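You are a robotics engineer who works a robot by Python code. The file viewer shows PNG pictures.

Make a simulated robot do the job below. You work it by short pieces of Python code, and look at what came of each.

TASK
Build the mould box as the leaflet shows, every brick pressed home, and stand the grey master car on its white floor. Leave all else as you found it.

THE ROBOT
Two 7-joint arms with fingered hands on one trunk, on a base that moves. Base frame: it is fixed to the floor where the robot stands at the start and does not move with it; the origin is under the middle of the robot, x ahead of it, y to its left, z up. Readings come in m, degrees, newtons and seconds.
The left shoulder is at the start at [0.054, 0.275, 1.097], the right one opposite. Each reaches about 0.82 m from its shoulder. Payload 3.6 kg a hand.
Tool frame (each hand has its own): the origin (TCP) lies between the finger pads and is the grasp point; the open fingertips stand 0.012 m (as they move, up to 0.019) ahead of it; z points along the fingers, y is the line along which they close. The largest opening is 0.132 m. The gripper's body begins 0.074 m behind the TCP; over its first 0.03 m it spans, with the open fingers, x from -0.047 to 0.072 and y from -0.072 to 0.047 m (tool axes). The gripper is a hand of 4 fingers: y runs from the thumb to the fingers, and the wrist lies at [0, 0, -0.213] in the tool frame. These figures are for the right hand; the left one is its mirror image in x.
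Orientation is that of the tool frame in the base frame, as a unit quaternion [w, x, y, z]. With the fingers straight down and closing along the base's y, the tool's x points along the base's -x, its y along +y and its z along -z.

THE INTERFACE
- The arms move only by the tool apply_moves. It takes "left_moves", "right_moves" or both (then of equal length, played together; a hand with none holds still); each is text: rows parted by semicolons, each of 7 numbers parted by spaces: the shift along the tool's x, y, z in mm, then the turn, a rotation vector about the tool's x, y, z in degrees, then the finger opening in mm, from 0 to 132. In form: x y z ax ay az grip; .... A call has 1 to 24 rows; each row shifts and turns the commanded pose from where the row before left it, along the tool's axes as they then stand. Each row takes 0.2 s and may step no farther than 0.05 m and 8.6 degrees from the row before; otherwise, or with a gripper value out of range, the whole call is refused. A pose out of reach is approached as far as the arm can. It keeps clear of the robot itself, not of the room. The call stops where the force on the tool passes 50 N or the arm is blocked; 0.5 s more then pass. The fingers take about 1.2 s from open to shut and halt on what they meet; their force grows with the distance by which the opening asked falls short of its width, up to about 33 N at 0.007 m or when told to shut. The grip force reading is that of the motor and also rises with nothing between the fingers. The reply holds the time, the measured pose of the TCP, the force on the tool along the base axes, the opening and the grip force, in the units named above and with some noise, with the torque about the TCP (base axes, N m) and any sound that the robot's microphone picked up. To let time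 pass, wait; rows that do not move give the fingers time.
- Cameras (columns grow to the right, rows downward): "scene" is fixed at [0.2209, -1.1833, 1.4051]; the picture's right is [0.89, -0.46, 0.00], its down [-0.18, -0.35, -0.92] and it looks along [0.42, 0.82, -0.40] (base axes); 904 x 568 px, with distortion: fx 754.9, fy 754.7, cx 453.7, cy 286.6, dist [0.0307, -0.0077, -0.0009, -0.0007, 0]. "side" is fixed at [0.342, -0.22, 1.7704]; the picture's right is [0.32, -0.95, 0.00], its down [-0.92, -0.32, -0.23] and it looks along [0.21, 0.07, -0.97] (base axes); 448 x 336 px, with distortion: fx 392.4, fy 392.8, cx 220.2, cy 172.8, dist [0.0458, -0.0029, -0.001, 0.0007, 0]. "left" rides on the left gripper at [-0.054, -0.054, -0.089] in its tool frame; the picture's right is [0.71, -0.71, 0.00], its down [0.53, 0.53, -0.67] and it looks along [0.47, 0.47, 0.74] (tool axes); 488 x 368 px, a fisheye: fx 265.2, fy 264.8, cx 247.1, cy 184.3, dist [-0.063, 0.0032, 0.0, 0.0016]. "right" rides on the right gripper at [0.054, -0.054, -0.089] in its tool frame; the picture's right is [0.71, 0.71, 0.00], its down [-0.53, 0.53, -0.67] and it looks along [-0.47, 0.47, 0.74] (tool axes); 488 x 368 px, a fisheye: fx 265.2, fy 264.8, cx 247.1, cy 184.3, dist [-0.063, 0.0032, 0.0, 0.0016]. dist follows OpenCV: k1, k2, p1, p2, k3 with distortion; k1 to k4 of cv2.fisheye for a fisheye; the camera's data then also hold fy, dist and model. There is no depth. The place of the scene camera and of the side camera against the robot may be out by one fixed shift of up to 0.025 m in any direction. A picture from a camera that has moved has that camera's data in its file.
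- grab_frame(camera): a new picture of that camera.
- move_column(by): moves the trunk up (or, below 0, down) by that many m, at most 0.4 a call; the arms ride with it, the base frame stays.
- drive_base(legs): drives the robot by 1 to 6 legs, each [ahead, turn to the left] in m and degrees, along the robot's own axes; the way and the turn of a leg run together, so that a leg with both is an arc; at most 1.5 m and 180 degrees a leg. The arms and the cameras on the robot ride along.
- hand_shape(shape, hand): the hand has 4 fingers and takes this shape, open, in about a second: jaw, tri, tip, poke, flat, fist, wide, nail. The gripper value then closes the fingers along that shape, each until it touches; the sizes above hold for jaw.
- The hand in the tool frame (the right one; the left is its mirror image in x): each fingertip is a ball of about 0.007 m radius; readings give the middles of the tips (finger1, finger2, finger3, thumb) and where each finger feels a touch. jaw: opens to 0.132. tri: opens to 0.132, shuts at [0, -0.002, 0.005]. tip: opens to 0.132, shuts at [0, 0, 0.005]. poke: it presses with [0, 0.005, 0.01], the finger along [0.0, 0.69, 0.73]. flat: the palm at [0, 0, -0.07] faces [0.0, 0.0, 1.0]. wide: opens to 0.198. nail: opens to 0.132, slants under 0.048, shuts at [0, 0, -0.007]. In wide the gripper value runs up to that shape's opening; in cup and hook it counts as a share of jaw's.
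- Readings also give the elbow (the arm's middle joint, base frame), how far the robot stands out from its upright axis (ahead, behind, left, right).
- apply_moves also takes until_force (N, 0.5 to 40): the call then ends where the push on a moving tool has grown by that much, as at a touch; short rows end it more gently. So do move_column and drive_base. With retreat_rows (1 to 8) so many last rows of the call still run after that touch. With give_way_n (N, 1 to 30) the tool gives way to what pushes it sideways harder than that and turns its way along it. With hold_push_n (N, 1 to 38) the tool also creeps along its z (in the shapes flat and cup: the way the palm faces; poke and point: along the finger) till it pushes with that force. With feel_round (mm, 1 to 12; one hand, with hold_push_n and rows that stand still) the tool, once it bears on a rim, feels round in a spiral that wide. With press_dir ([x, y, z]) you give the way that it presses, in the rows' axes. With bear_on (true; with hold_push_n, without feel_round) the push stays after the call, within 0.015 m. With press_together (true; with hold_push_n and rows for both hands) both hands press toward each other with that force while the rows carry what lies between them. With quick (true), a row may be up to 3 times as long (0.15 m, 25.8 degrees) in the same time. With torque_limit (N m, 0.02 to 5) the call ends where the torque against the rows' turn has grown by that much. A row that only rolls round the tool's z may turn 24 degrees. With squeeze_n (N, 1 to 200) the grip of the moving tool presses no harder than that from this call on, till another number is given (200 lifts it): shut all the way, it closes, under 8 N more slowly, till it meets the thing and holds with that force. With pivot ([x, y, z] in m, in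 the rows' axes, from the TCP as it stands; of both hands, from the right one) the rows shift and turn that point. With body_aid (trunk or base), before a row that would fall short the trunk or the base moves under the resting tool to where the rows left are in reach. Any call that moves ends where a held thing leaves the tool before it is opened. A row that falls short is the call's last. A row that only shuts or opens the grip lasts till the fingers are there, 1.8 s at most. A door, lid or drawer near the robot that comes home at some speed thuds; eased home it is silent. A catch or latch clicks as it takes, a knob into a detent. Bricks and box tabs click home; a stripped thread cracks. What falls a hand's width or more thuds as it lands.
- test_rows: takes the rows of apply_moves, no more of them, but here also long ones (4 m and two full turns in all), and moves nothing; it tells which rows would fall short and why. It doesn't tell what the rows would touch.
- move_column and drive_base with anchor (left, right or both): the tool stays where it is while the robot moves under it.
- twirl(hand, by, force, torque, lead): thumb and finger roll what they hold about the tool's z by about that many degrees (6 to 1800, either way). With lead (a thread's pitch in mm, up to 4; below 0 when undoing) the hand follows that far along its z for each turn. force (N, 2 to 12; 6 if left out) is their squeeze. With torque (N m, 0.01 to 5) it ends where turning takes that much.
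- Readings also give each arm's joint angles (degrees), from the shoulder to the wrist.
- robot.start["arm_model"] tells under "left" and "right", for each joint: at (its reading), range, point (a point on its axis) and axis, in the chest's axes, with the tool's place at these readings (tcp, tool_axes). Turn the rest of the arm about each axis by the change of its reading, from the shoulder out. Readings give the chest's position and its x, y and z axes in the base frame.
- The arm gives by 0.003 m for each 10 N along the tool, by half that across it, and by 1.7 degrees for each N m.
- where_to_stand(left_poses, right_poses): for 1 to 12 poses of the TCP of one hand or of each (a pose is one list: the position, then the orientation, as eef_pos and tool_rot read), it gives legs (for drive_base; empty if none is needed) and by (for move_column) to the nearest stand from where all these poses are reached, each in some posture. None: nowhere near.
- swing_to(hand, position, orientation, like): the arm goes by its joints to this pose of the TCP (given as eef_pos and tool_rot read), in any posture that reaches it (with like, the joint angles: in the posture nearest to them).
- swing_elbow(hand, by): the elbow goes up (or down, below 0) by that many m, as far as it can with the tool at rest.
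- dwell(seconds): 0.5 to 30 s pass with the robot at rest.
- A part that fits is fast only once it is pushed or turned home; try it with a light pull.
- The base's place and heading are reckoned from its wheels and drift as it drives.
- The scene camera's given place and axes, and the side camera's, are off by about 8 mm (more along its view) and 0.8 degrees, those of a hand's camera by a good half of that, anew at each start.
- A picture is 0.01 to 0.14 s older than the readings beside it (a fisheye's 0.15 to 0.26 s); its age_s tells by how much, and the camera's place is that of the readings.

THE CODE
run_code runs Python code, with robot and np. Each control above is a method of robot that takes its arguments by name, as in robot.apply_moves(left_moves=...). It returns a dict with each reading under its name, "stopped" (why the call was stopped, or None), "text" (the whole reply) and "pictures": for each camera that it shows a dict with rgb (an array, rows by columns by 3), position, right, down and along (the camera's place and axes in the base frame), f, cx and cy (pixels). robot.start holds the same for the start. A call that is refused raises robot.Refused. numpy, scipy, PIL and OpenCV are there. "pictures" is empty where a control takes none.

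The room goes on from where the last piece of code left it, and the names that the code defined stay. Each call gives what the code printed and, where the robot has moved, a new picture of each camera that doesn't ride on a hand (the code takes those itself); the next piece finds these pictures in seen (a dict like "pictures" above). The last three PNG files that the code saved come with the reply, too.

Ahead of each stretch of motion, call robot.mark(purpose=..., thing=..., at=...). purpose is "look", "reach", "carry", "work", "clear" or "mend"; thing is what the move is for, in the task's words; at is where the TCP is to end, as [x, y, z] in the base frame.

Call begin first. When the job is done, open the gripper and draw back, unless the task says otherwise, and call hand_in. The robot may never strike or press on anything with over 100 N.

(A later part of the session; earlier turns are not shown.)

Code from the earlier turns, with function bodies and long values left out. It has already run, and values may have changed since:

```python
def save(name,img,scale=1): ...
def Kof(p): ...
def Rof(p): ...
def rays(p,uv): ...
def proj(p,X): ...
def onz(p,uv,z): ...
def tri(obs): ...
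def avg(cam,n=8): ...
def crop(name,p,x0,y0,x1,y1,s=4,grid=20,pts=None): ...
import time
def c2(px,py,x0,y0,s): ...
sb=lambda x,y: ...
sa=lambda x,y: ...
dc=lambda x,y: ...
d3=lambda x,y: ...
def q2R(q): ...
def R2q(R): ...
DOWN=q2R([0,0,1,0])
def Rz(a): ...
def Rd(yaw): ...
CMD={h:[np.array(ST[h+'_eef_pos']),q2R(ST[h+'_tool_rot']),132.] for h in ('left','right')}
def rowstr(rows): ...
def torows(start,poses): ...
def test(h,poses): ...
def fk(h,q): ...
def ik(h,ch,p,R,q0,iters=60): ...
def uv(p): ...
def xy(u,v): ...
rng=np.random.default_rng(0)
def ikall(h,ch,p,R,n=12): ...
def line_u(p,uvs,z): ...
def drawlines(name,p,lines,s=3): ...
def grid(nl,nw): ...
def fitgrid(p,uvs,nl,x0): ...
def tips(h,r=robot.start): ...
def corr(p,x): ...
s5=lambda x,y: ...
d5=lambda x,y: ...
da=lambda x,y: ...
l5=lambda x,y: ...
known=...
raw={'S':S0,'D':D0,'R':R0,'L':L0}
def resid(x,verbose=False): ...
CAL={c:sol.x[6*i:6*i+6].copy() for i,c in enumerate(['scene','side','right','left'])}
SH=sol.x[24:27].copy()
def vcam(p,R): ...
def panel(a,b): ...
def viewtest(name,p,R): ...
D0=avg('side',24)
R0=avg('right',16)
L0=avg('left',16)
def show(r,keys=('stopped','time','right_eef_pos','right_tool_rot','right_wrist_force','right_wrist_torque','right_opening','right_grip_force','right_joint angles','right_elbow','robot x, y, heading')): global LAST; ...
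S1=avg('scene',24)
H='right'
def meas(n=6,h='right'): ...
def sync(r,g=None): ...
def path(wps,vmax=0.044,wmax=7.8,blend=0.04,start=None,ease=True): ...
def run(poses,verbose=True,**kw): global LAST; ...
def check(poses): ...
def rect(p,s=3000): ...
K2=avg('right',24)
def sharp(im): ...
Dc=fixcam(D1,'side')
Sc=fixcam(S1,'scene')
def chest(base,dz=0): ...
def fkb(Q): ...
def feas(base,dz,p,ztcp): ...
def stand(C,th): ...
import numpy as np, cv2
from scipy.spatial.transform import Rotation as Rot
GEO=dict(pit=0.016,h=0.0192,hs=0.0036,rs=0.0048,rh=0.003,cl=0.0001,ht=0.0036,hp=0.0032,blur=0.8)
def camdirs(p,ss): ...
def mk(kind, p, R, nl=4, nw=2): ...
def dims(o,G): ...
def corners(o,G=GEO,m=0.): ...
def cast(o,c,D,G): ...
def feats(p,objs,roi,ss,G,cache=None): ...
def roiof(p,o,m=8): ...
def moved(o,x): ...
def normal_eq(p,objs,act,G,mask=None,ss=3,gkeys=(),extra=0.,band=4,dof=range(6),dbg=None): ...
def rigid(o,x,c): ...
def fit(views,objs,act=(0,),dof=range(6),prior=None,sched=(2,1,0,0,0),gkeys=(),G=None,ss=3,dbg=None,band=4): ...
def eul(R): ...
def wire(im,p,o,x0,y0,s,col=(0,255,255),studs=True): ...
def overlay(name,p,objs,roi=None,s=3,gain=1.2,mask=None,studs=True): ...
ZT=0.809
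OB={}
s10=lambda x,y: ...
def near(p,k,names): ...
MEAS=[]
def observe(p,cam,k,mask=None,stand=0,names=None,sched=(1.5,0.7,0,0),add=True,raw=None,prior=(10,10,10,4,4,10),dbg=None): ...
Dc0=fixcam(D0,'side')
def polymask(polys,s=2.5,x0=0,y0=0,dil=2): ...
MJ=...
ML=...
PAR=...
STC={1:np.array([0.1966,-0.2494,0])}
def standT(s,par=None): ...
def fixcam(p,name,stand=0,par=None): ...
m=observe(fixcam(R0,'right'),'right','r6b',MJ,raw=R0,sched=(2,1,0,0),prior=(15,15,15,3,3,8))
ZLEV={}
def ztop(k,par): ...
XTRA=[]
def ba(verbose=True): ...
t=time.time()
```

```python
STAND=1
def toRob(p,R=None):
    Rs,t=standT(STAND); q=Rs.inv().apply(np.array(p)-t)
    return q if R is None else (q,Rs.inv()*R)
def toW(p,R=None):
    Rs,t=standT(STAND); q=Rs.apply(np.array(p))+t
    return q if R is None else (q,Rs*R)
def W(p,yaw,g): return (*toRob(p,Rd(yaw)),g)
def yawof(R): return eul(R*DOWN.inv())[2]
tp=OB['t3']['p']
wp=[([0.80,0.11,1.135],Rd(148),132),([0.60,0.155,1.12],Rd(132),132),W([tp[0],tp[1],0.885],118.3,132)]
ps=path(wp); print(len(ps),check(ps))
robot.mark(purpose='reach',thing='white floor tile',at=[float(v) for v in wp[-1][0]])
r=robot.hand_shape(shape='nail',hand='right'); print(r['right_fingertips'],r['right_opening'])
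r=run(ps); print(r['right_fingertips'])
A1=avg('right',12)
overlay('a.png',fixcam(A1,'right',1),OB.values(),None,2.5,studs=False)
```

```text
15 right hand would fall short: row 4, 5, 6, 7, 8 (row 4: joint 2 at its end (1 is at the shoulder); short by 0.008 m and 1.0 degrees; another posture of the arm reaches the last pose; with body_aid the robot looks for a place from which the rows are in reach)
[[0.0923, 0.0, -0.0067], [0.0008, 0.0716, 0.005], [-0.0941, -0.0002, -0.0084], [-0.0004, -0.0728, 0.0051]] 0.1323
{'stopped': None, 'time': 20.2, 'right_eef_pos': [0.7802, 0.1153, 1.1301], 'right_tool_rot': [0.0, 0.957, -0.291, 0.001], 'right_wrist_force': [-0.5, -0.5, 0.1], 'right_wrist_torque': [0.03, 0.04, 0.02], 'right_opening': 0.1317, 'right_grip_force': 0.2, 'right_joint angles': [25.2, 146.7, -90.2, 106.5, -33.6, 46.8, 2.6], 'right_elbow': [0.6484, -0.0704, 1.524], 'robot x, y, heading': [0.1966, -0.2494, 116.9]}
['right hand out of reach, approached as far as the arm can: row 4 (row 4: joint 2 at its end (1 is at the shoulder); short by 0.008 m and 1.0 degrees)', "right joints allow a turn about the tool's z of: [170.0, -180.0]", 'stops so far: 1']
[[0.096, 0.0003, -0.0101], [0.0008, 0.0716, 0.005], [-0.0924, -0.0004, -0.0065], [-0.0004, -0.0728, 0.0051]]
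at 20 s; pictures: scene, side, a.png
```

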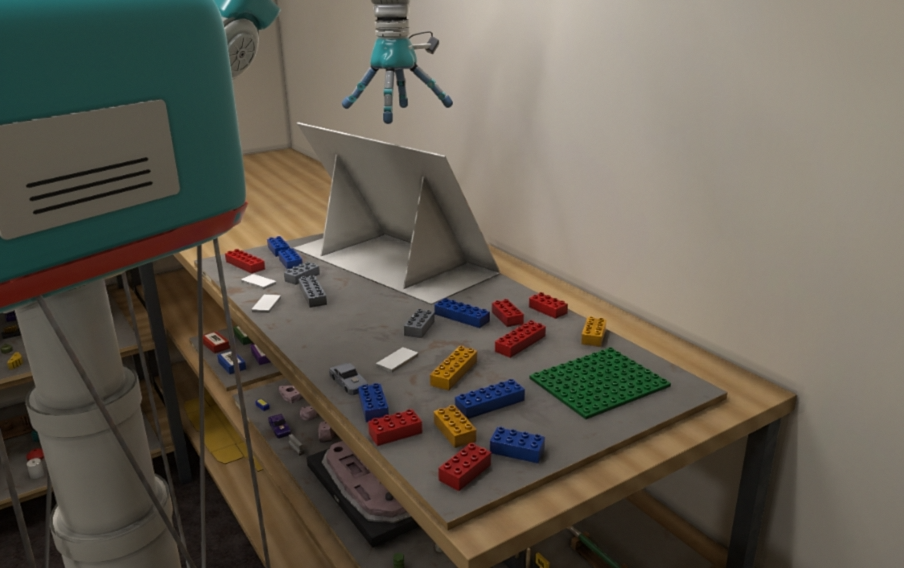

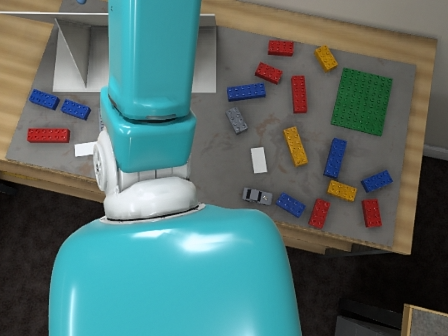

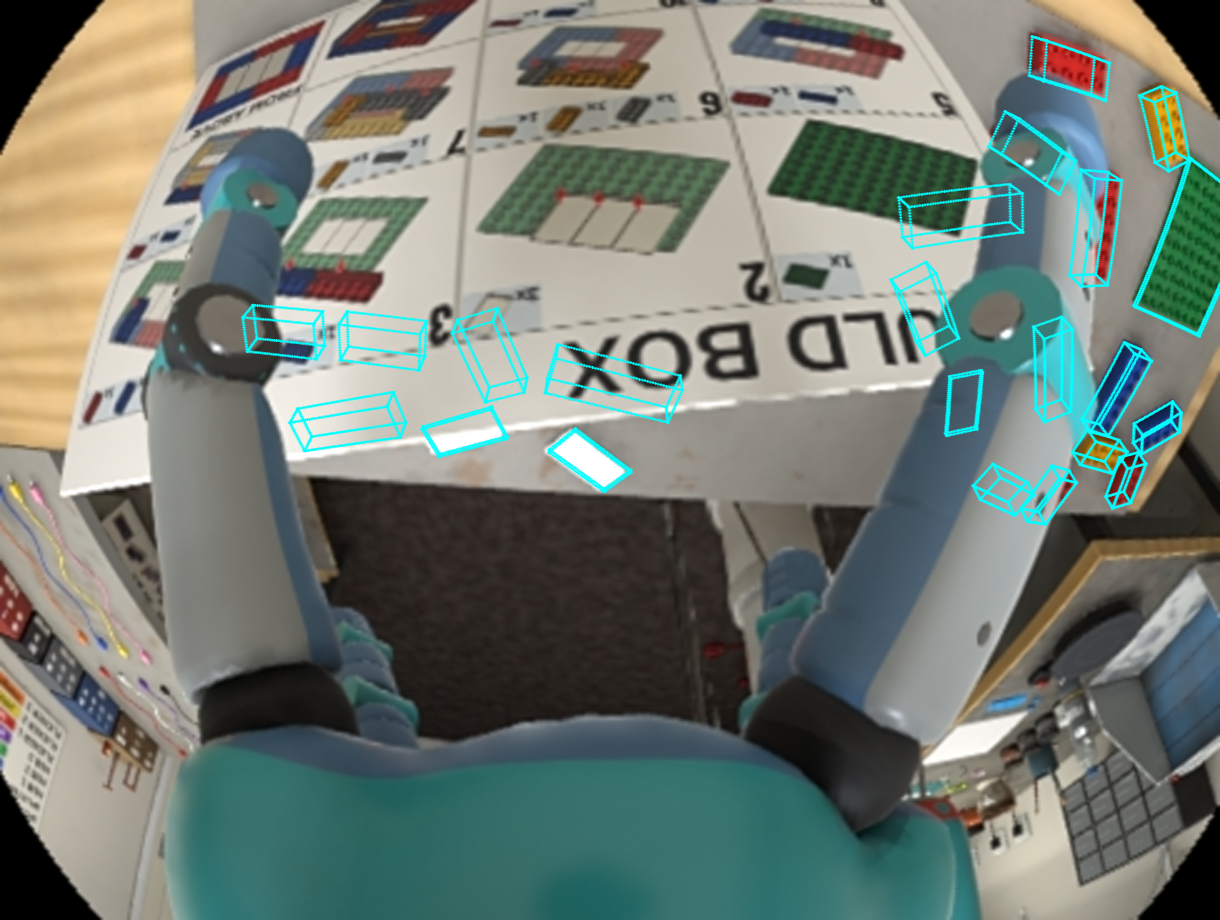

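```python
print(robot.test_rows(right_moves='0 0 0 0 0 0 132')['text'])
print(tips('right',r)); print(ps[3][0],yawof(ps[3][1]),yawof(q2R(r['right_tool_rot'])))
sync(r,132)
def simik(poses,r=None):
    r=r or LAST; ch=(np.array(r['chest position']),np.array(r['chest axes']).T); q=np.array(r['right_joint angles']); out=[]
    for p,R,g in poses:
        q,e,pts=ik('right',ch,p,R,q); out.append((q,e,pts))
    return out
for mid in ([0.73,0.21,1.13],[0.74,0.25,1.125]):
    wp=[(mid,Rd(138),132),([0.59,0.24,1.10],Rd(128),132),W([tp[0],tp[1],0.885],118.3,132)]
    ps=path(wp); print(len(ps),check(ps))
    for q,e,pts in simik(ps): print(np.round(q),round(e,4),pts[3])
```

```text
every row is in reach
right fingertips at the last pose, as now bent (base frame): [[0.86, 0.062, 1.14], [0.741, 0.055, 1.125], [0.704, 0.166, 1.136], [0.821, 0.176, 1.124]]
[[0.8598 0.0616 1.1404]
 [0.741  0.0554 1.1251]
 [0.7037 0.1671 1.1364]
 [0.8204 0.176  1.125 ]]
[0.7719 0.1163 1.1324] 145.7472409416609 146.17353270096666
13 right hand would fall short: row 12, 13 (row 12: joint 1, 2 at its end (1 is at the shoulder); short by 0.031 m and 1.0 degrees; another posture of the arm reaches the last pose; with body_aid the robot looks for a place from which the rows are in reach)
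[ 32. 144. -90. 105. -41.  51.  11.] 0.0078 [ 0.6656 -0.0737  1.5066]
[ 29. 143. -83. 105. -42.  51.  19.] 0.0001 [ 0.6636 -0.0608  1.5071]
[ 25. 139. -75. 103. -43.  53.  29.] 0.0002 [ 0.6654 -0.0379  1.5001]
[ 21. 137. -67. 105. -46.  52.  40.] 0.0 [ 0.6639 -0.0224  1.4967]
[ 17. 135. -59. 110. -49.  51.  53.] 0.0 [ 0.6605 -0.0104  1.4956]
[ 13. 133. -50. 113. -54.  50.  66.] 0.0 [0.6592 0.0048 1.4896]
[  8. 130. -43. 117. -60.  48.  78.] 0.0001 [0.6619 0.0208 1.477 ]
[  2. 125. -38. 120. -69.  45.  90.] 0.0001 [0.6694 0.0364 1.4553]
[ -4. 117. -34. 122. -82.  45. 102.] 0.0002 [0.684  0.0486 1.4193]
[ -6. 107. -31. 123. -95.  50. 113.] 0.0001 [0.7023 0.0532 1.3665]
[  -5.   97.  -32.  123. -106.   56.  120.] 0.0 [0.7122 0.0532 1.3102]
[  -3.   89.  -35.  122. -113.   59.  125.] 0.0001 [0.7126 0.052  1.2684]
[  -3.   87.  -36.  121. -116.   60.  126.] 0.0 [0.7115 0.0513 1.2549]
14 every row is in reach
[ 31. 144. -90. 104. -40.  51.  10.] 0.0063 [ 0.6649 -0.0728  1.5072]
[ 29. 141. -84. 103. -41.  51.  17.] 0.0001 [ 0.6663 -0.0567  1.5035]
[ 26. 136. -76.  98. -42.  54.  24.] 0.0 [ 0.6721 -0.0299  1.49  ]
[ 23. 132. -68.  95. -45.  57.  33.] 0.0 [ 0.676  -0.0088  1.4765]
[ 20. 131. -62.  99. -48.  56.  43.] 0.0 [ 0.6741 -0.002   1.4755]
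[ 18. 131. -57. 106. -52.  54.  55.] 0.0 [0.6695 0.0008 1.4798]
[ 15. 130. -50. 112. -56.  52.  68.] 0.0 [0.6668 0.0079 1.4792]
[ 11. 128. -45. 117. -62.  50.  80.] 0.0001 [0.6685 0.0196 1.4697]
[  6. 123. -42. 120. -71.  47.  91.] 0.0001 [0.6757 0.0344 1.4481]
[  2. 116. -39. 122. -83.  47. 103.] 0.0001 [0.6878 0.047  1.4142]
[  1. 107. -38. 123. -95.  50. 113.] 0.0001 [0.7011 0.055  1.3677]
[   0.   98.  -39.  123. -106.   54.  121.] 0.0002 [0.7086 0.0586 1.3174]
[   1.   91.  -41.  122. -113.   56.  126.] 0.0001 [0.709  0.0594 1.2784]
[   1.   89.  -42.  121. -115.   57.  127.] 0.0 [0.7081 0.0592 1.2651]
at 20 s; pictures: scene, side
```

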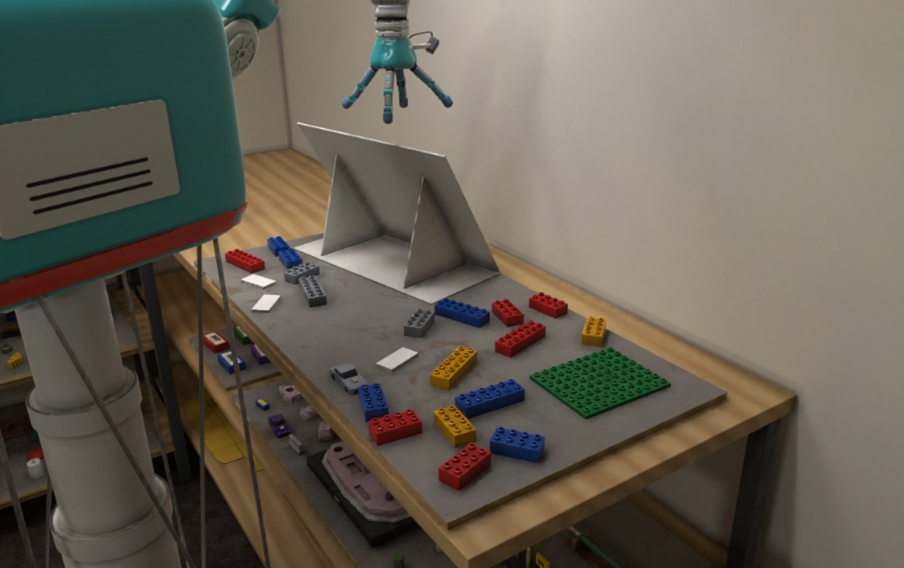

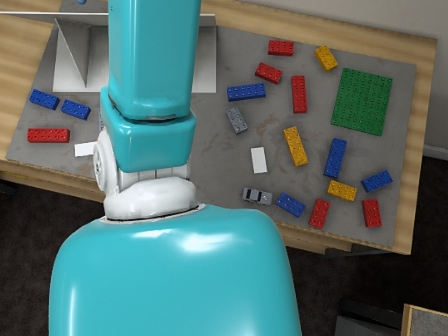

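```python
def run(poses,verbose=True,test=True,**kw):
    global LAST
    if test:
        c=check(poses)
        if c!='every row is in reach': raise RuntimeError('not run: '+c)
    nch=int(np.ceil(len(poses)/24))
    for ch in np.array_split(np.arange(len(poses)),nch):
        ps=[poses[i] for i in ch]
        r=robot.apply_moves(right_moves=rowstr(torows(CMD[H],ps)),**kw); LAST=r
        CMD[H]=[np.array(ps[-1][0]),ps[-1][1],ps[-1][2]]
        r['short']=r['stopped'] is not None or 'commanded pose is now' in r['text'] or 'out of reach' in r['text']
        if r['short']: sync(r); break
    if verbose: show(r)
    return r
def shot(n=10):
    p=avg('right',n); p['tcp']=np.array(LAST['right_eef_pos']); p['R']=q2R(LAST['right_tool_rot']); p['tips']=np.array(LAST['right_fingertips']); p['stand']=STAND; p['cmd']=list(CMD[H]); return p
def wc(p): return fixcam(p,'right',p['stand'])
r=run(ps); print(CMD[H][0],r['right_fingertips'])
A2=shot()
print(A2['R'].inv().apply(A2['position']-A2['tcp']))
overlay('a.png',wc(A2),OB.values(),None,2.5,studs=False)
```

```text
{'stopped': None, 'time': 24.6, 'right_eef_pos': [0.5021, 0.1746, 0.8852], 'right_tool_rot': [0.001, 0.864, -0.504, -0.002], 'right_wrist_force': [-0.9, -0.1, -0.3], 'right_wrist_torque': [0.01, 0.04, 0.0], 'right_opening': 0.1317, 'right_grip_force': 0.1, 'right_joint angles': [-8.4, 84.1, -28.9, 121.4, -116.5, 62.1, 123.8], 'right_elbow': [0.7155, 0.0399, 1.2441], 'robot x, y, heading': [0.1966, -0.2494, 116.9]}
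["right joints allow a turn about the tool's z of: [90.0, -300.0]", 'stops so far: 1']
[0.5032 0.1769 0.885 ] [[0.096, 0.0003, -0.0101], [0.0008, 0.0716, 0.005], [-0.0931, 0.001, -0.007], [-0.0004, -0.0728, 0.0051]]
[ 0.0533 -0.0542 -0.0891]
at 25 s; pictures: scene, side, a.png
```

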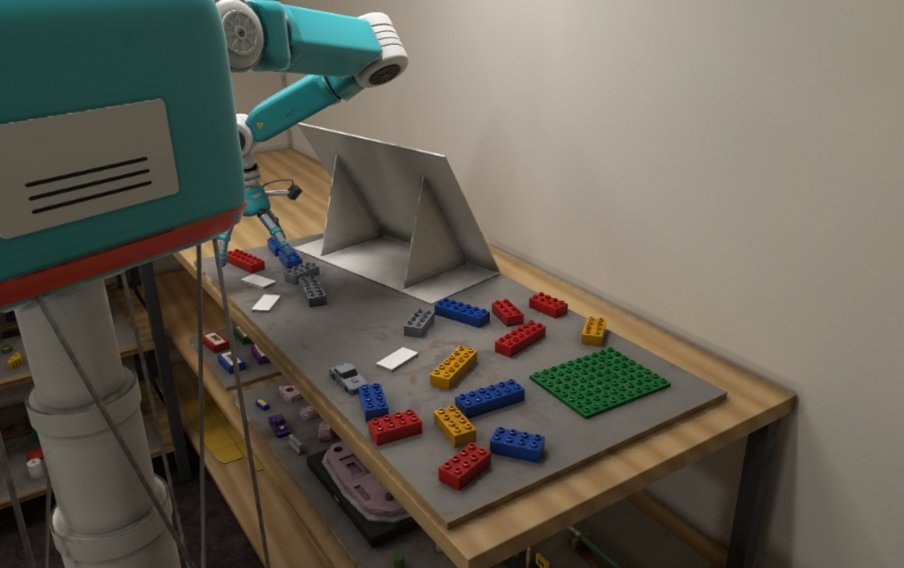

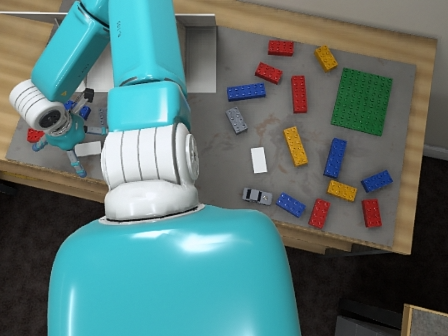

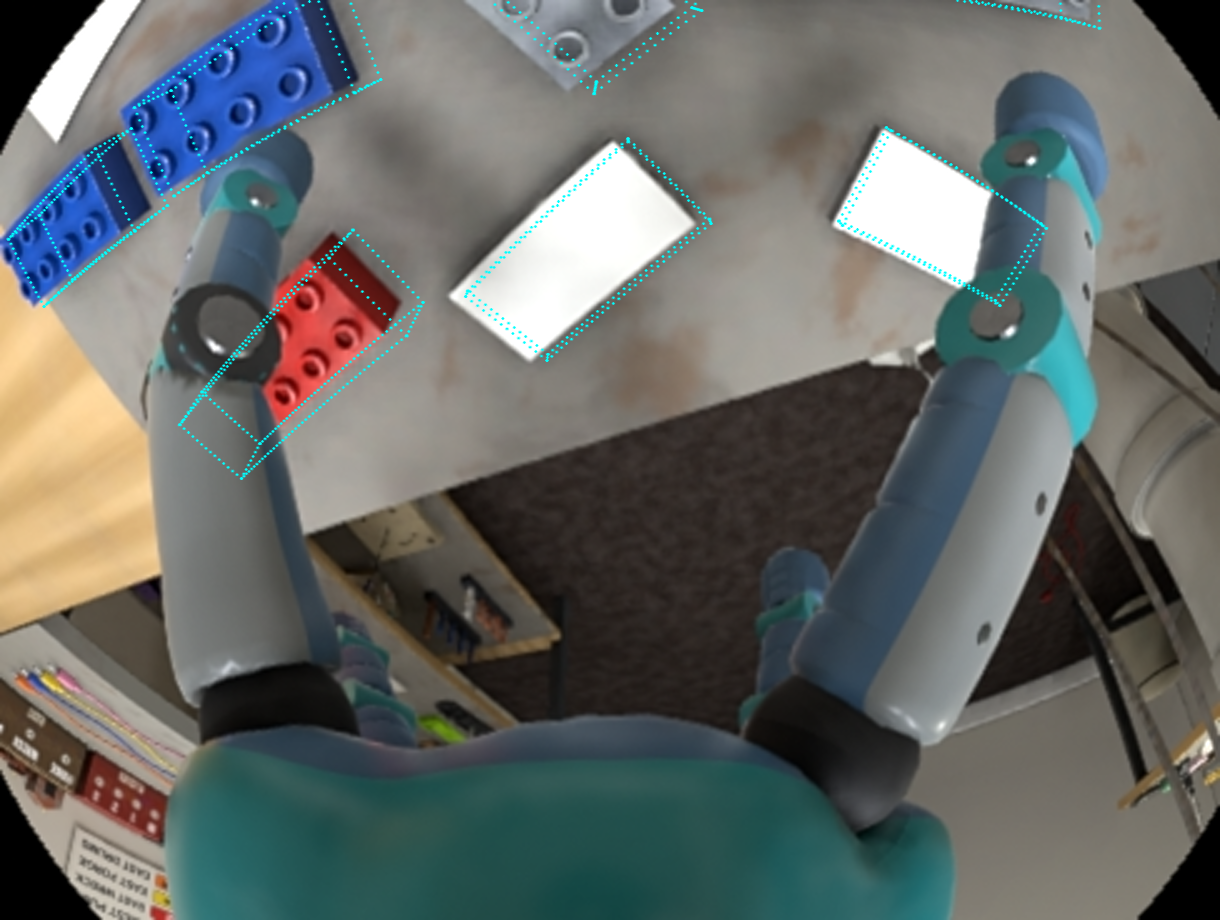

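```python
import re, json
def exact_cmd(n=10):
    X=[];Y=[]; tp_=np.array(LAST['right_fingertips'])
    for i in range(n):
        d=np.round(rng.normal(0,1,3)*120,2)
        t=robot.test_rows(right_moves='%.2f %.2f %.2f 0 0 0 %.1f'%(*d,CMD[H][2]))['text']
        Y.append(json.loads(re.search(r'\(base frame\): (\[\[.*\]\])',t).group(1))); X.append(tp_+d/1000)
    X=np.vstack(X);Y=np.vstack(Y); R,_=Rot.align_vectors(Y-Y.mean(0),X-X.mean(0)); p=Y.mean(0)-R.apply(X.mean(0))
    return p,R,np.std(R.apply(X)+p-Y)
t=time.time(); p_,R_,e=exact_cmd(); print(p_,eul(R_*DOWN.inv()),e,time.time()-t); print(CMD[H][0],eul(CMD[H][1]*DOWN.inv())); print(A2['tcp'],eul(A2['R']*DOWN.inv()))
MT=polymask([[(200,190),(235,140),(275,122),(310,145),(315,190),(287,230),(287,345),(270,385),(335,610),(385,640),(425,745),(190,745),(160,600),(143,390),(175,300),(190,240)],[(990,110),(1010,72),(1060,68),(1100,115),(1110,190),(1100,290),(1100,420),(1040,570),(945,745),(920,790),(740,730),(755,580),(790,545),(830,565),(935,370),(932,310),(980,260),(978,160)],[(165,920),(170,780),(200,740),(420,735),(600,712),(750,730),(950,820),(960,920)]])
dbg=[]
for k in ('t3','t2','r6b','b4d','b4c'):
    m=observe(wc(A2),'right',k,MT,stand=1,raw=A2,sched=(4,3,2,1,0,0),dbg=dbg); print(k,np.round(m['tot'],1),np.round(m['last'],2),m['err'])
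for k in ('r4a','y4a','t2','b6b'):
    m=observe(fixcam(A1,'right',1),'right',k,MT,stand=1,raw=A1,sched=(1,0,0)); print(k,np.round(m['tot'],1),m['err'])
ba()
overlay('a.png',wc(A2),OB.values(),(0,0,488,200),3,mask=MT)
save('b.png',np.clip(dbg[3],0,255),6)
```

```text
[0.5027 0.176  0.8854] [  0.1778  -0.1027 119.365 ] 0.0004104269961525351 1.443173885345459
[0.5032 0.1769 0.885 ] [  0.       0.     119.3165]
[0.5021 0.1746 0.8852] [  0.2144  -0.1402 119.4869]
t3 [ 0.9  3.5  1.1  6.3 -5.8 -1.9] [ 0.07  0.16  0.02 -1.03  0.68  0.27] [14.6]
t2 [ 1.7  2.8  5.7 -1.8 -0.6  0. ] [ 0.04  0.03  0.04 -0.22  0.09  0.07] [9.1]
r6b [ 1.4  7.3 -1.5  2.3 -0.8  0.2] [-0.06 -0.04 -0.27 -2.61  1.5   1.07] [20.8]
b4d [ 2.3  4.8  1.3  0.2  0.2 -0.2] [ 0.02  0.08 -0.08  0.04 -0.22 -0.05] [12.0]
b4c [ 2.6  6.3  0.2  0.3 -0.  -0.2] [-0.   -0.01  0.03  0.01  0.04  0.01] [12.3]
r4a [ 2.8  2.7 -1.5  1.  -0.5 -0.3] [9.7]
y4a [ 3.3  0.4 -3.4  0.6  0.3 -0.1] [12.6]
t2 [ 1.3  2.6  0.8  3.9  1.8 -1.6] [15.5]
b6b [ 2.4  1.3 -2.1  1.3  0.2 -0.8] [7.0]
scene [ 0.42  1.1   3.34 -0.56 -0.19  0.62] +- [5.41 5.35 5.36 0.02 0.1  0.05]
side [ 2.7   1.48  0.83  0.2  -0.15 -0.3 ] +- [5.36 5.42 5.34 0.09 0.06 0.11]
right [ 6.07  3.29 -3.71 -0.25  0.67 -0.18] +- [0.68 0.67 0.88 0.07 0.09 0.09]
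left [-1.91 -2.52  5.62 -0.1  -0.24  0.01] +- [0.85 0.84 1.07 0.2  0.18 0.15]
sh [  4.39  -2.96 -13.13] +- [5.41 5.37 5.39]
z [810.6    6.02   5.29] +- [0.85 0.16 0.23]
st1 [-7.03  4.9  -0.87] +- [1.5  1.4  0.11]
rms 2.4582189344350134 [('plate', 'scene', 6.4), ('r4c', 'right', 9.9), ('t1', 'right', 14.3), ('t2', 'left', 8.3), ('plate', 'right', 6.5), ('t3', 'right', 32.0), ('t2', 'right', 20.9)]
views [[ 0.1  -0.16  0.06  0.07  0.02 -0.1 ]
 [-0.02 -0.14 -0.05  0.01 -0.01 -0.  ]
 [-0.23  0.1  -1.14  0.04 -0.05  0.01]
 [ 0.03 -0.26  0.01 -0.1  -0.   -0.06]
 [ 0.16  0.24  0.54 -0.01  0.05  0.2 ]]
at 25 s; pictures: scene, side, a.png, b.png
```

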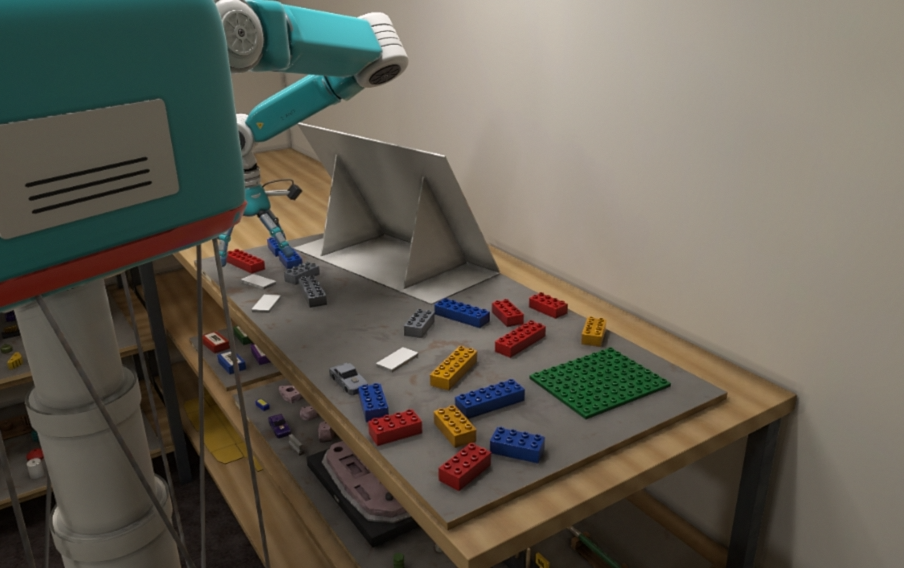

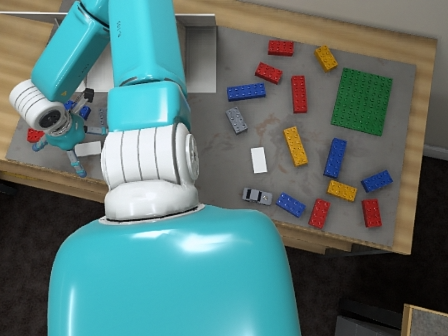

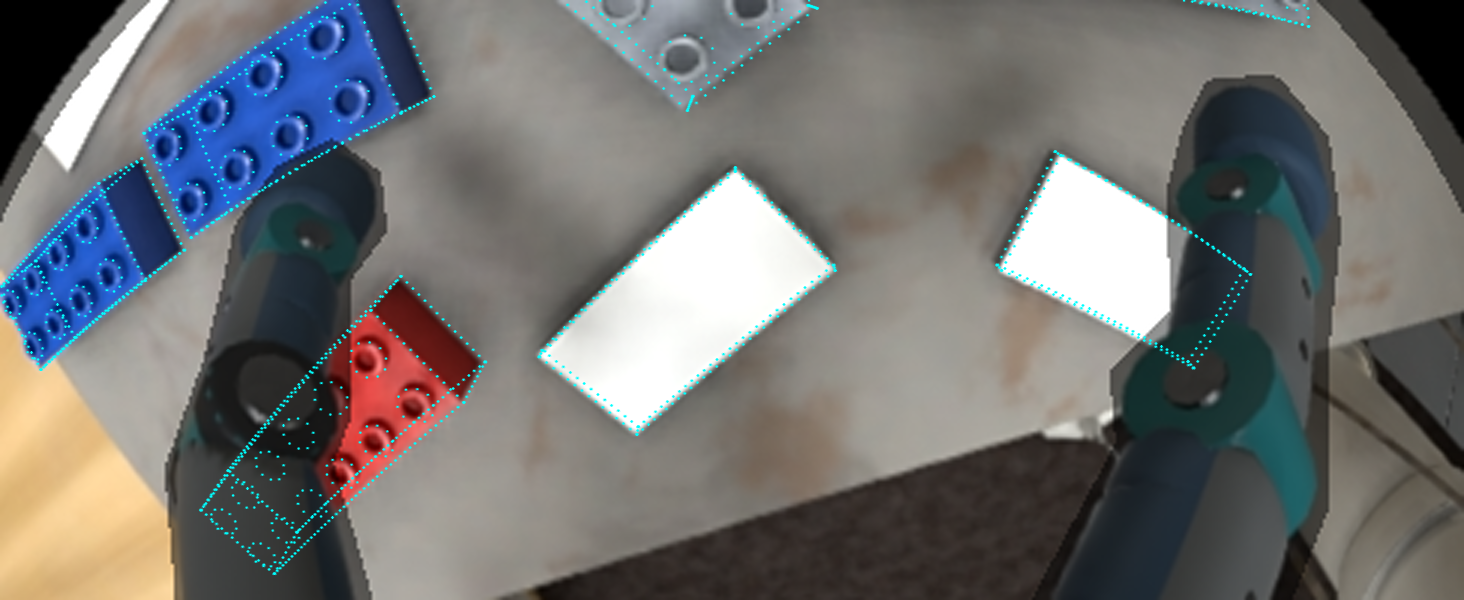

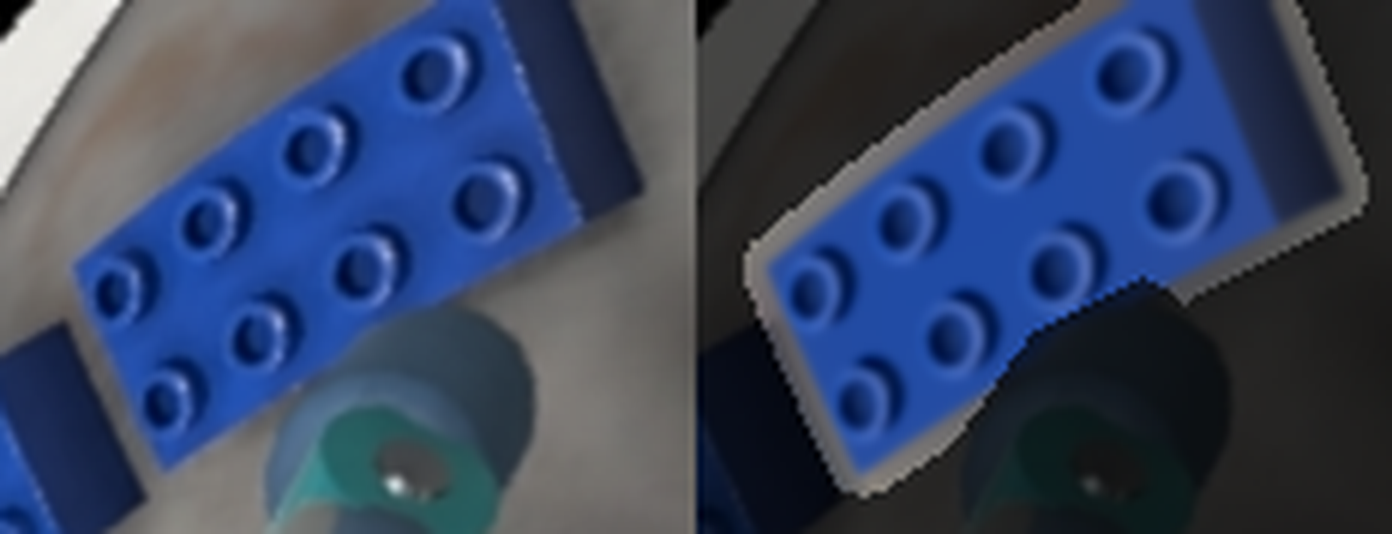

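```python
MEAS[:]=[m for m in MEAS if not (m['k'][0]=='t' and m['cam'] in('right','left'))]
MEAS[:]=[m for m in MEAS if not (m['k']=='r6b' and m['stand']==1)]
m=observe(wc(A2),'right','r6b',MT,stand=1,raw=A2,sched=(1,0,0,0),prior=(3,3,3,1,1,2)); print(m['tot'],m['last'])
ba()
def edgefit(p,o,mask=None,dof=(0,1,5),prior=(10,10,10,5,5,10),search=(6,3,2,2),grow=True,sides=(0,1,2,3),dbg=None):
    """outline of a white tile's top face: steepest fall of brightness going outward"""
    I=p['rgb'].mean(2).astype(np.float32); o=dict(o); a,b,_=dims(o,GEO); tot=np.zeros(7)
    L=[];N=[];Sd=[]
    for s,(c0,c1,nn) in enumerate((((a,-b),(a,b),(1,0)),((a,b),(-a,b),(0,1)),((-a,b),(-a,-b),(-1,0)),((-a,-b),(a,-b),(0,-1)))):
        if s not in sides: continue
        c0=np.array(c0);c1=np.array(c1); ln=np.linalg.norm(c1-c0)
        for t in np.arange(0.002,ln-0.0015,0.001)/ln: L.append([*(c0+(c1-c0)*t),0]); N.append([*nn,0]); Sd.append(s)
    L=np.array(L);N=np.array(N,float); T_=np.cross(N,[0,0,1.]); idx=list(dof)+([6] if grow else []); pr=np.r_[prior,0.5]**-2.
    gpx=0
    for sr in search:
        X=o['R'].apply(L)+o['p']; q=proj(p,X); tq=proj(p,X+o['R'].apply(T_)*1e-4)-q; nq=np.c_[-tq[:,1],tq[:,0]]; nq/=np.linalg.norm(nq,axis=1,keepdims=True)
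        nq*=np.sign(np.sum(nq*(proj(p,X+o['R'].apply(N)*1e-4)-q),1))[:,None]
        s=np.arange(-sr-.5,sr+.51,.1)+gpx; Pp=(q[:,None]+nq[:,None]*s[None,:,None]).astype(np.float32)
        V=cv2.remap(I,Pp[...,0],Pp[...,1],cv2.INTER_CUBIC); V=cv2.GaussianBlur(V,(0,0),sigmaX=3,sigmaY=1e-3); Gd=V[:,:-10]-V[:,10:]; sm=s[5:-5]
        j=Gd.argmax(1); gm=Gd.max(1); wgt=np.maximum(Gd-0.6*gm[:,None],0)*(np.abs(np.arange(len(sm))[None]-j[:,None])<12); d=(wgt*sm).sum(1)/np.maximum(wgt.sum(1),1e-6)
        ok=(gm>12)&(j>0)&(j<len(sm)-1)&(q[:,0]>2)&(q[:,1]>2)&(q[:,0]<I.shape[1]-3)&(q[:,1]<I.shape[0]-3)
        if mask is not None: ok&=~mask[np.clip(np.round(q[:,1]).astype(int),0,367),np.clip(np.round(q[:,0]).astype(int),0,487)]
        J=[]
        for jj in range(6):
            x=np.zeros(6); x[jj]=.01; o2=moved(o,x); J.append(np.sum((proj(p,o2['R'].apply(L)+o2['p'])-q)*nq,1)/.01)
        J=np.c_[np.array(J).T,np.ones(len(q))]; d=d-gpx; w=ok*1.; x=np.zeros(7)
        for it in range(6):
            Hs=J.T@(J*w[:,None])/.25+np.diag(pr); x[idx]=np.linalg.solve(Hs[np.ix_(idx,idx)],(J.T@(w*d)/.25-pr*tot)[idx]); e=d-J@x; w=ok/(1+(e/max(.3,1.5*np.median(np.abs(e[ok]))))**2)
        o=moved(o,x); tot+=x; gpx=tot[6]
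    if dbg is not None: dbg.append((q+nq*(d+gpx-x[6])[:,None])[ok])
    Sd=np.array(Sd)
    return o,dict(tot=tot,n=[int((ok&(Sd==s)).sum()) for s in range(4)],rms=float(np.median(np.abs(e[ok]))),sd=np.sqrt(np.diag(np.linalg.inv(Hs[np.ix_(idx,idx)]))))
for dof in ((0,1,5),(0,1,2,5),range(6)):
    o,inf=edgefit(wc(A2),OB['t3'],MT,dof=dof); print(o['p'],eul(o['R']),inf)
crop('a.png',A2,170,40,300,160,9,grid=0)
```

```text
[-0.042   1.0321 -0.245   0.5712  0.1066 -0.1326] [-0.1279  0.2001 -0.2288  0.0665  0.1295  0.0118]
scene [-0.36  1.18  2.51 -0.56 -0.07  0.64] +- [5.41 5.35 5.35 0.02 0.11 0.05]
side [ 2.41  0.76  1.25  0.21 -0.04 -0.21] +- [5.35 5.41 5.34 0.09 0.06 0.11]
right [ 6.42  3.49 -4.7  -0.13  0.59 -0.01] +- [0.71 0.68 0.9  0.07 0.09 0.1 ]
left [-2.29 -2.5   4.98 -0.09 -0.21  0.17] +- [0.9  0.85 1.11 0.21 0.19 0.18]
sh [  3.04  -2.22 -13.2 ] +- [5.41 5.37 5.39]
z [810.69   5.77   5.42] +- [0.86 0.24 0.23]
st1 [-7.1   3.83 -0.81] +- [1.54 1.49 0.12]
rms 1.2504730188908397 [('plate', 'scene', 6.6), ('r4c', 'right', 9.1), ('y4b', 'right', 6.2)]
views [[ 0.08 -0.24  0.19  0.06  0.04 -0.16]
 [-0.06 -0.15 -0.08  0.02 -0.01  0.  ]
 [-0.14  0.07 -0.71 -0.01 -0.03 -0.01]
 [ 0.23 -0.34  0.19  0.02  0.07  0.03]
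 [-0.07  0.44  0.   -0.07 -0.05  0.16]]
[0.5047 0.1798 0.8165] [  0.       0.     -62.6554] {'tot': array([-0.6025, -0.0766,  0.    ,  0.    ,  0.    , -0.7253,  0.2945]), 'n': [29, 61, 29, 61], 'rms': 0.09938597025453338, 'sd': array([0.0401, 0.0523, 0.1084, 0.0404])}
[0.5055 0.1794 0.8184] [  0.       0.     -62.6432] {'tot': array([ 0.1778, -0.4145,  1.9478,  0.    ,  0.    , -0.7131, -0.039 ]), 'n': [29, 61, 29, 61], 'rms': 0.05264448532051287, 'sd': array([0.2544, 0.12  , 0.6226, 0.103 , 0.1165])}
[0.5056 0.1794 0.8187] [  0.2072  -0.2062 -62.596 ] {'tot': array([ 0.2759, -0.4502,  2.2214, -0.0857, -0.2797, -0.6655, -0.0529]), 'n': [29, 61, 29, 61], 'rms': 0.046061106021074466, 'sd': array([0.6909, 0.2739, 1.7313, 0.7565, 0.7548, 0.1979, 0.2999])}
at 25 s; pictures: a.png
```

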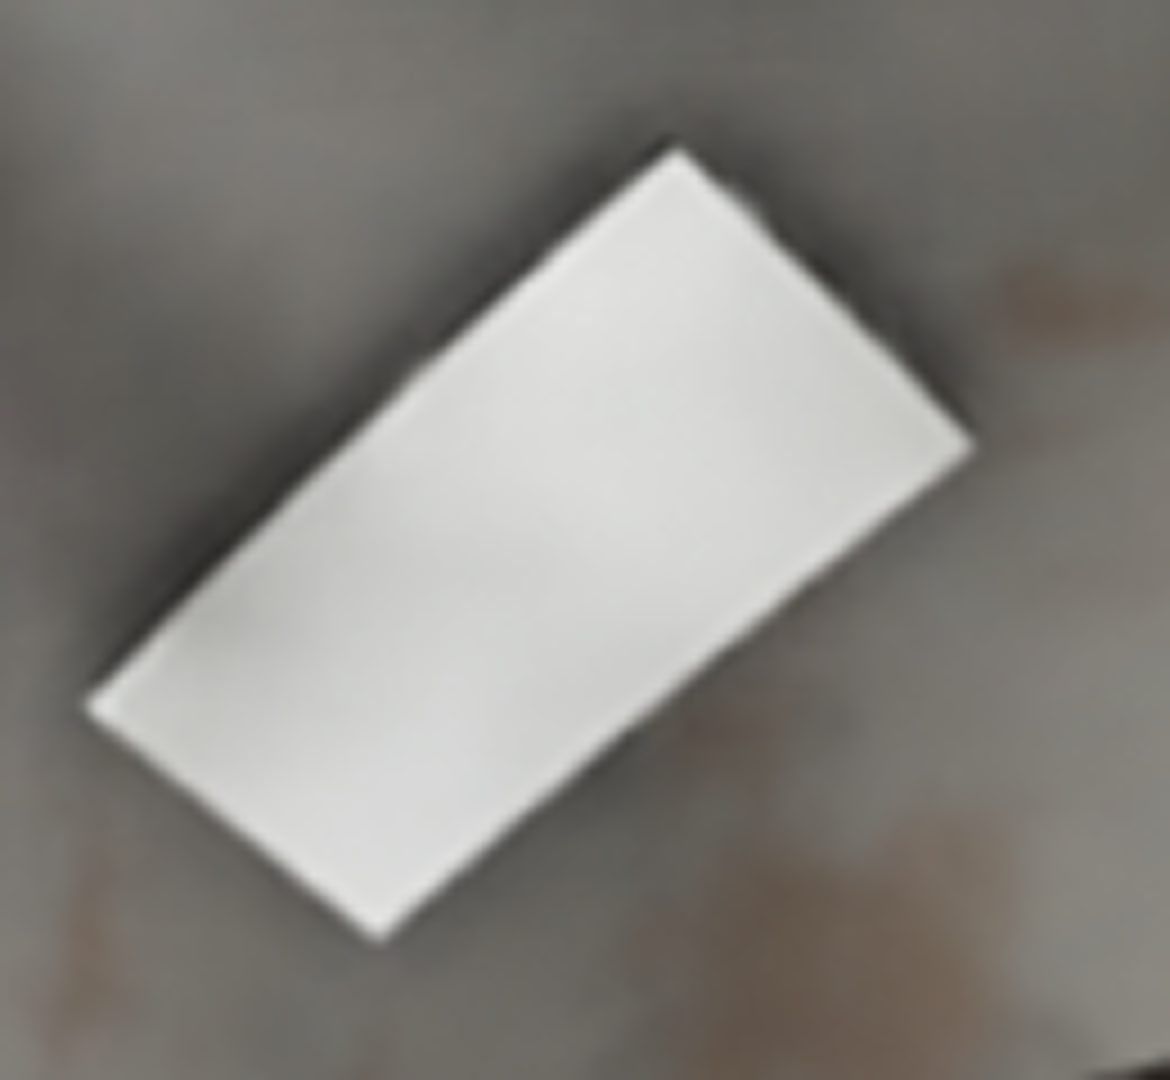

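```python
def resync(g=None):
    p_,R_,e=exact_cmd(16); CMD[H][0]=p_; CMD[H][1]=R_
    if g is not None: CMD[H][2]=g
    return e
resync()
OB['t3']['p']=np.array([0.5050,0.1796,0.8172]); OB['t3']['R']=Rz(-62.65); tp=OB['t3']['p']
wp=[W([tp[0],tp[1],0.86],117.35,44),W([tp[0],tp[1],0.835],117.35,42)]
ps=path(wp,vmax=0.010,blend=0.006); print(len(ps),[round(p[2]) for p in ps])
robot.mark(purpose='reach',thing='white floor tile',at=[float(v) for v in wp[-1][0]])
r=run(ps); print(CMD[H][0],r['right_fingertips'])
A3=shot()
overlay('a.png',wc(A3),[OB['t3']],None,2.5,studs=False)
crop('b.png',A3,150,80,350,260,6,pts=proj(fixcam(A3,'right'),tips('right',r)))
```

```text
7 [120, 91, 60, 44, 43, 42, 42]
{'stopped': None, 'time': 26.4, 'right_eef_pos': [0.5046, 0.1787, 0.8357], 'right_tool_rot': [0.003, 0.859, -0.513, 0.001], 'right_wrist_force': [0.5, 0.9, -0.6], 'right_wrist_torque': [0.01, -0.01, -0.02], 'right_opening': 0.0516, 'right_grip_force': 0.1, 'right_joint angles': [-5.8, 76.6, -34.3, 113.2, -121.3, 61.0, 121.8], 'right_elbow': [0.7071, 0.0384, 1.2043], 'robot x, y, heading': [0.1966, -0.2494, 116.9]}
["right joints allow a turn about the tool's z of: [100.0, -310.0]", 'stops so far: 1']
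[0.5061 0.1802 0.835 ] [[0.096, 0.0003, -0.0101], [0.0004, 0.0293, -0.0056], [-0.094, -0.0005, -0.007], [-0.0001, -0.03, -0.0051]]
at 27 s; pictures: scene, side, a.png, b.png
```

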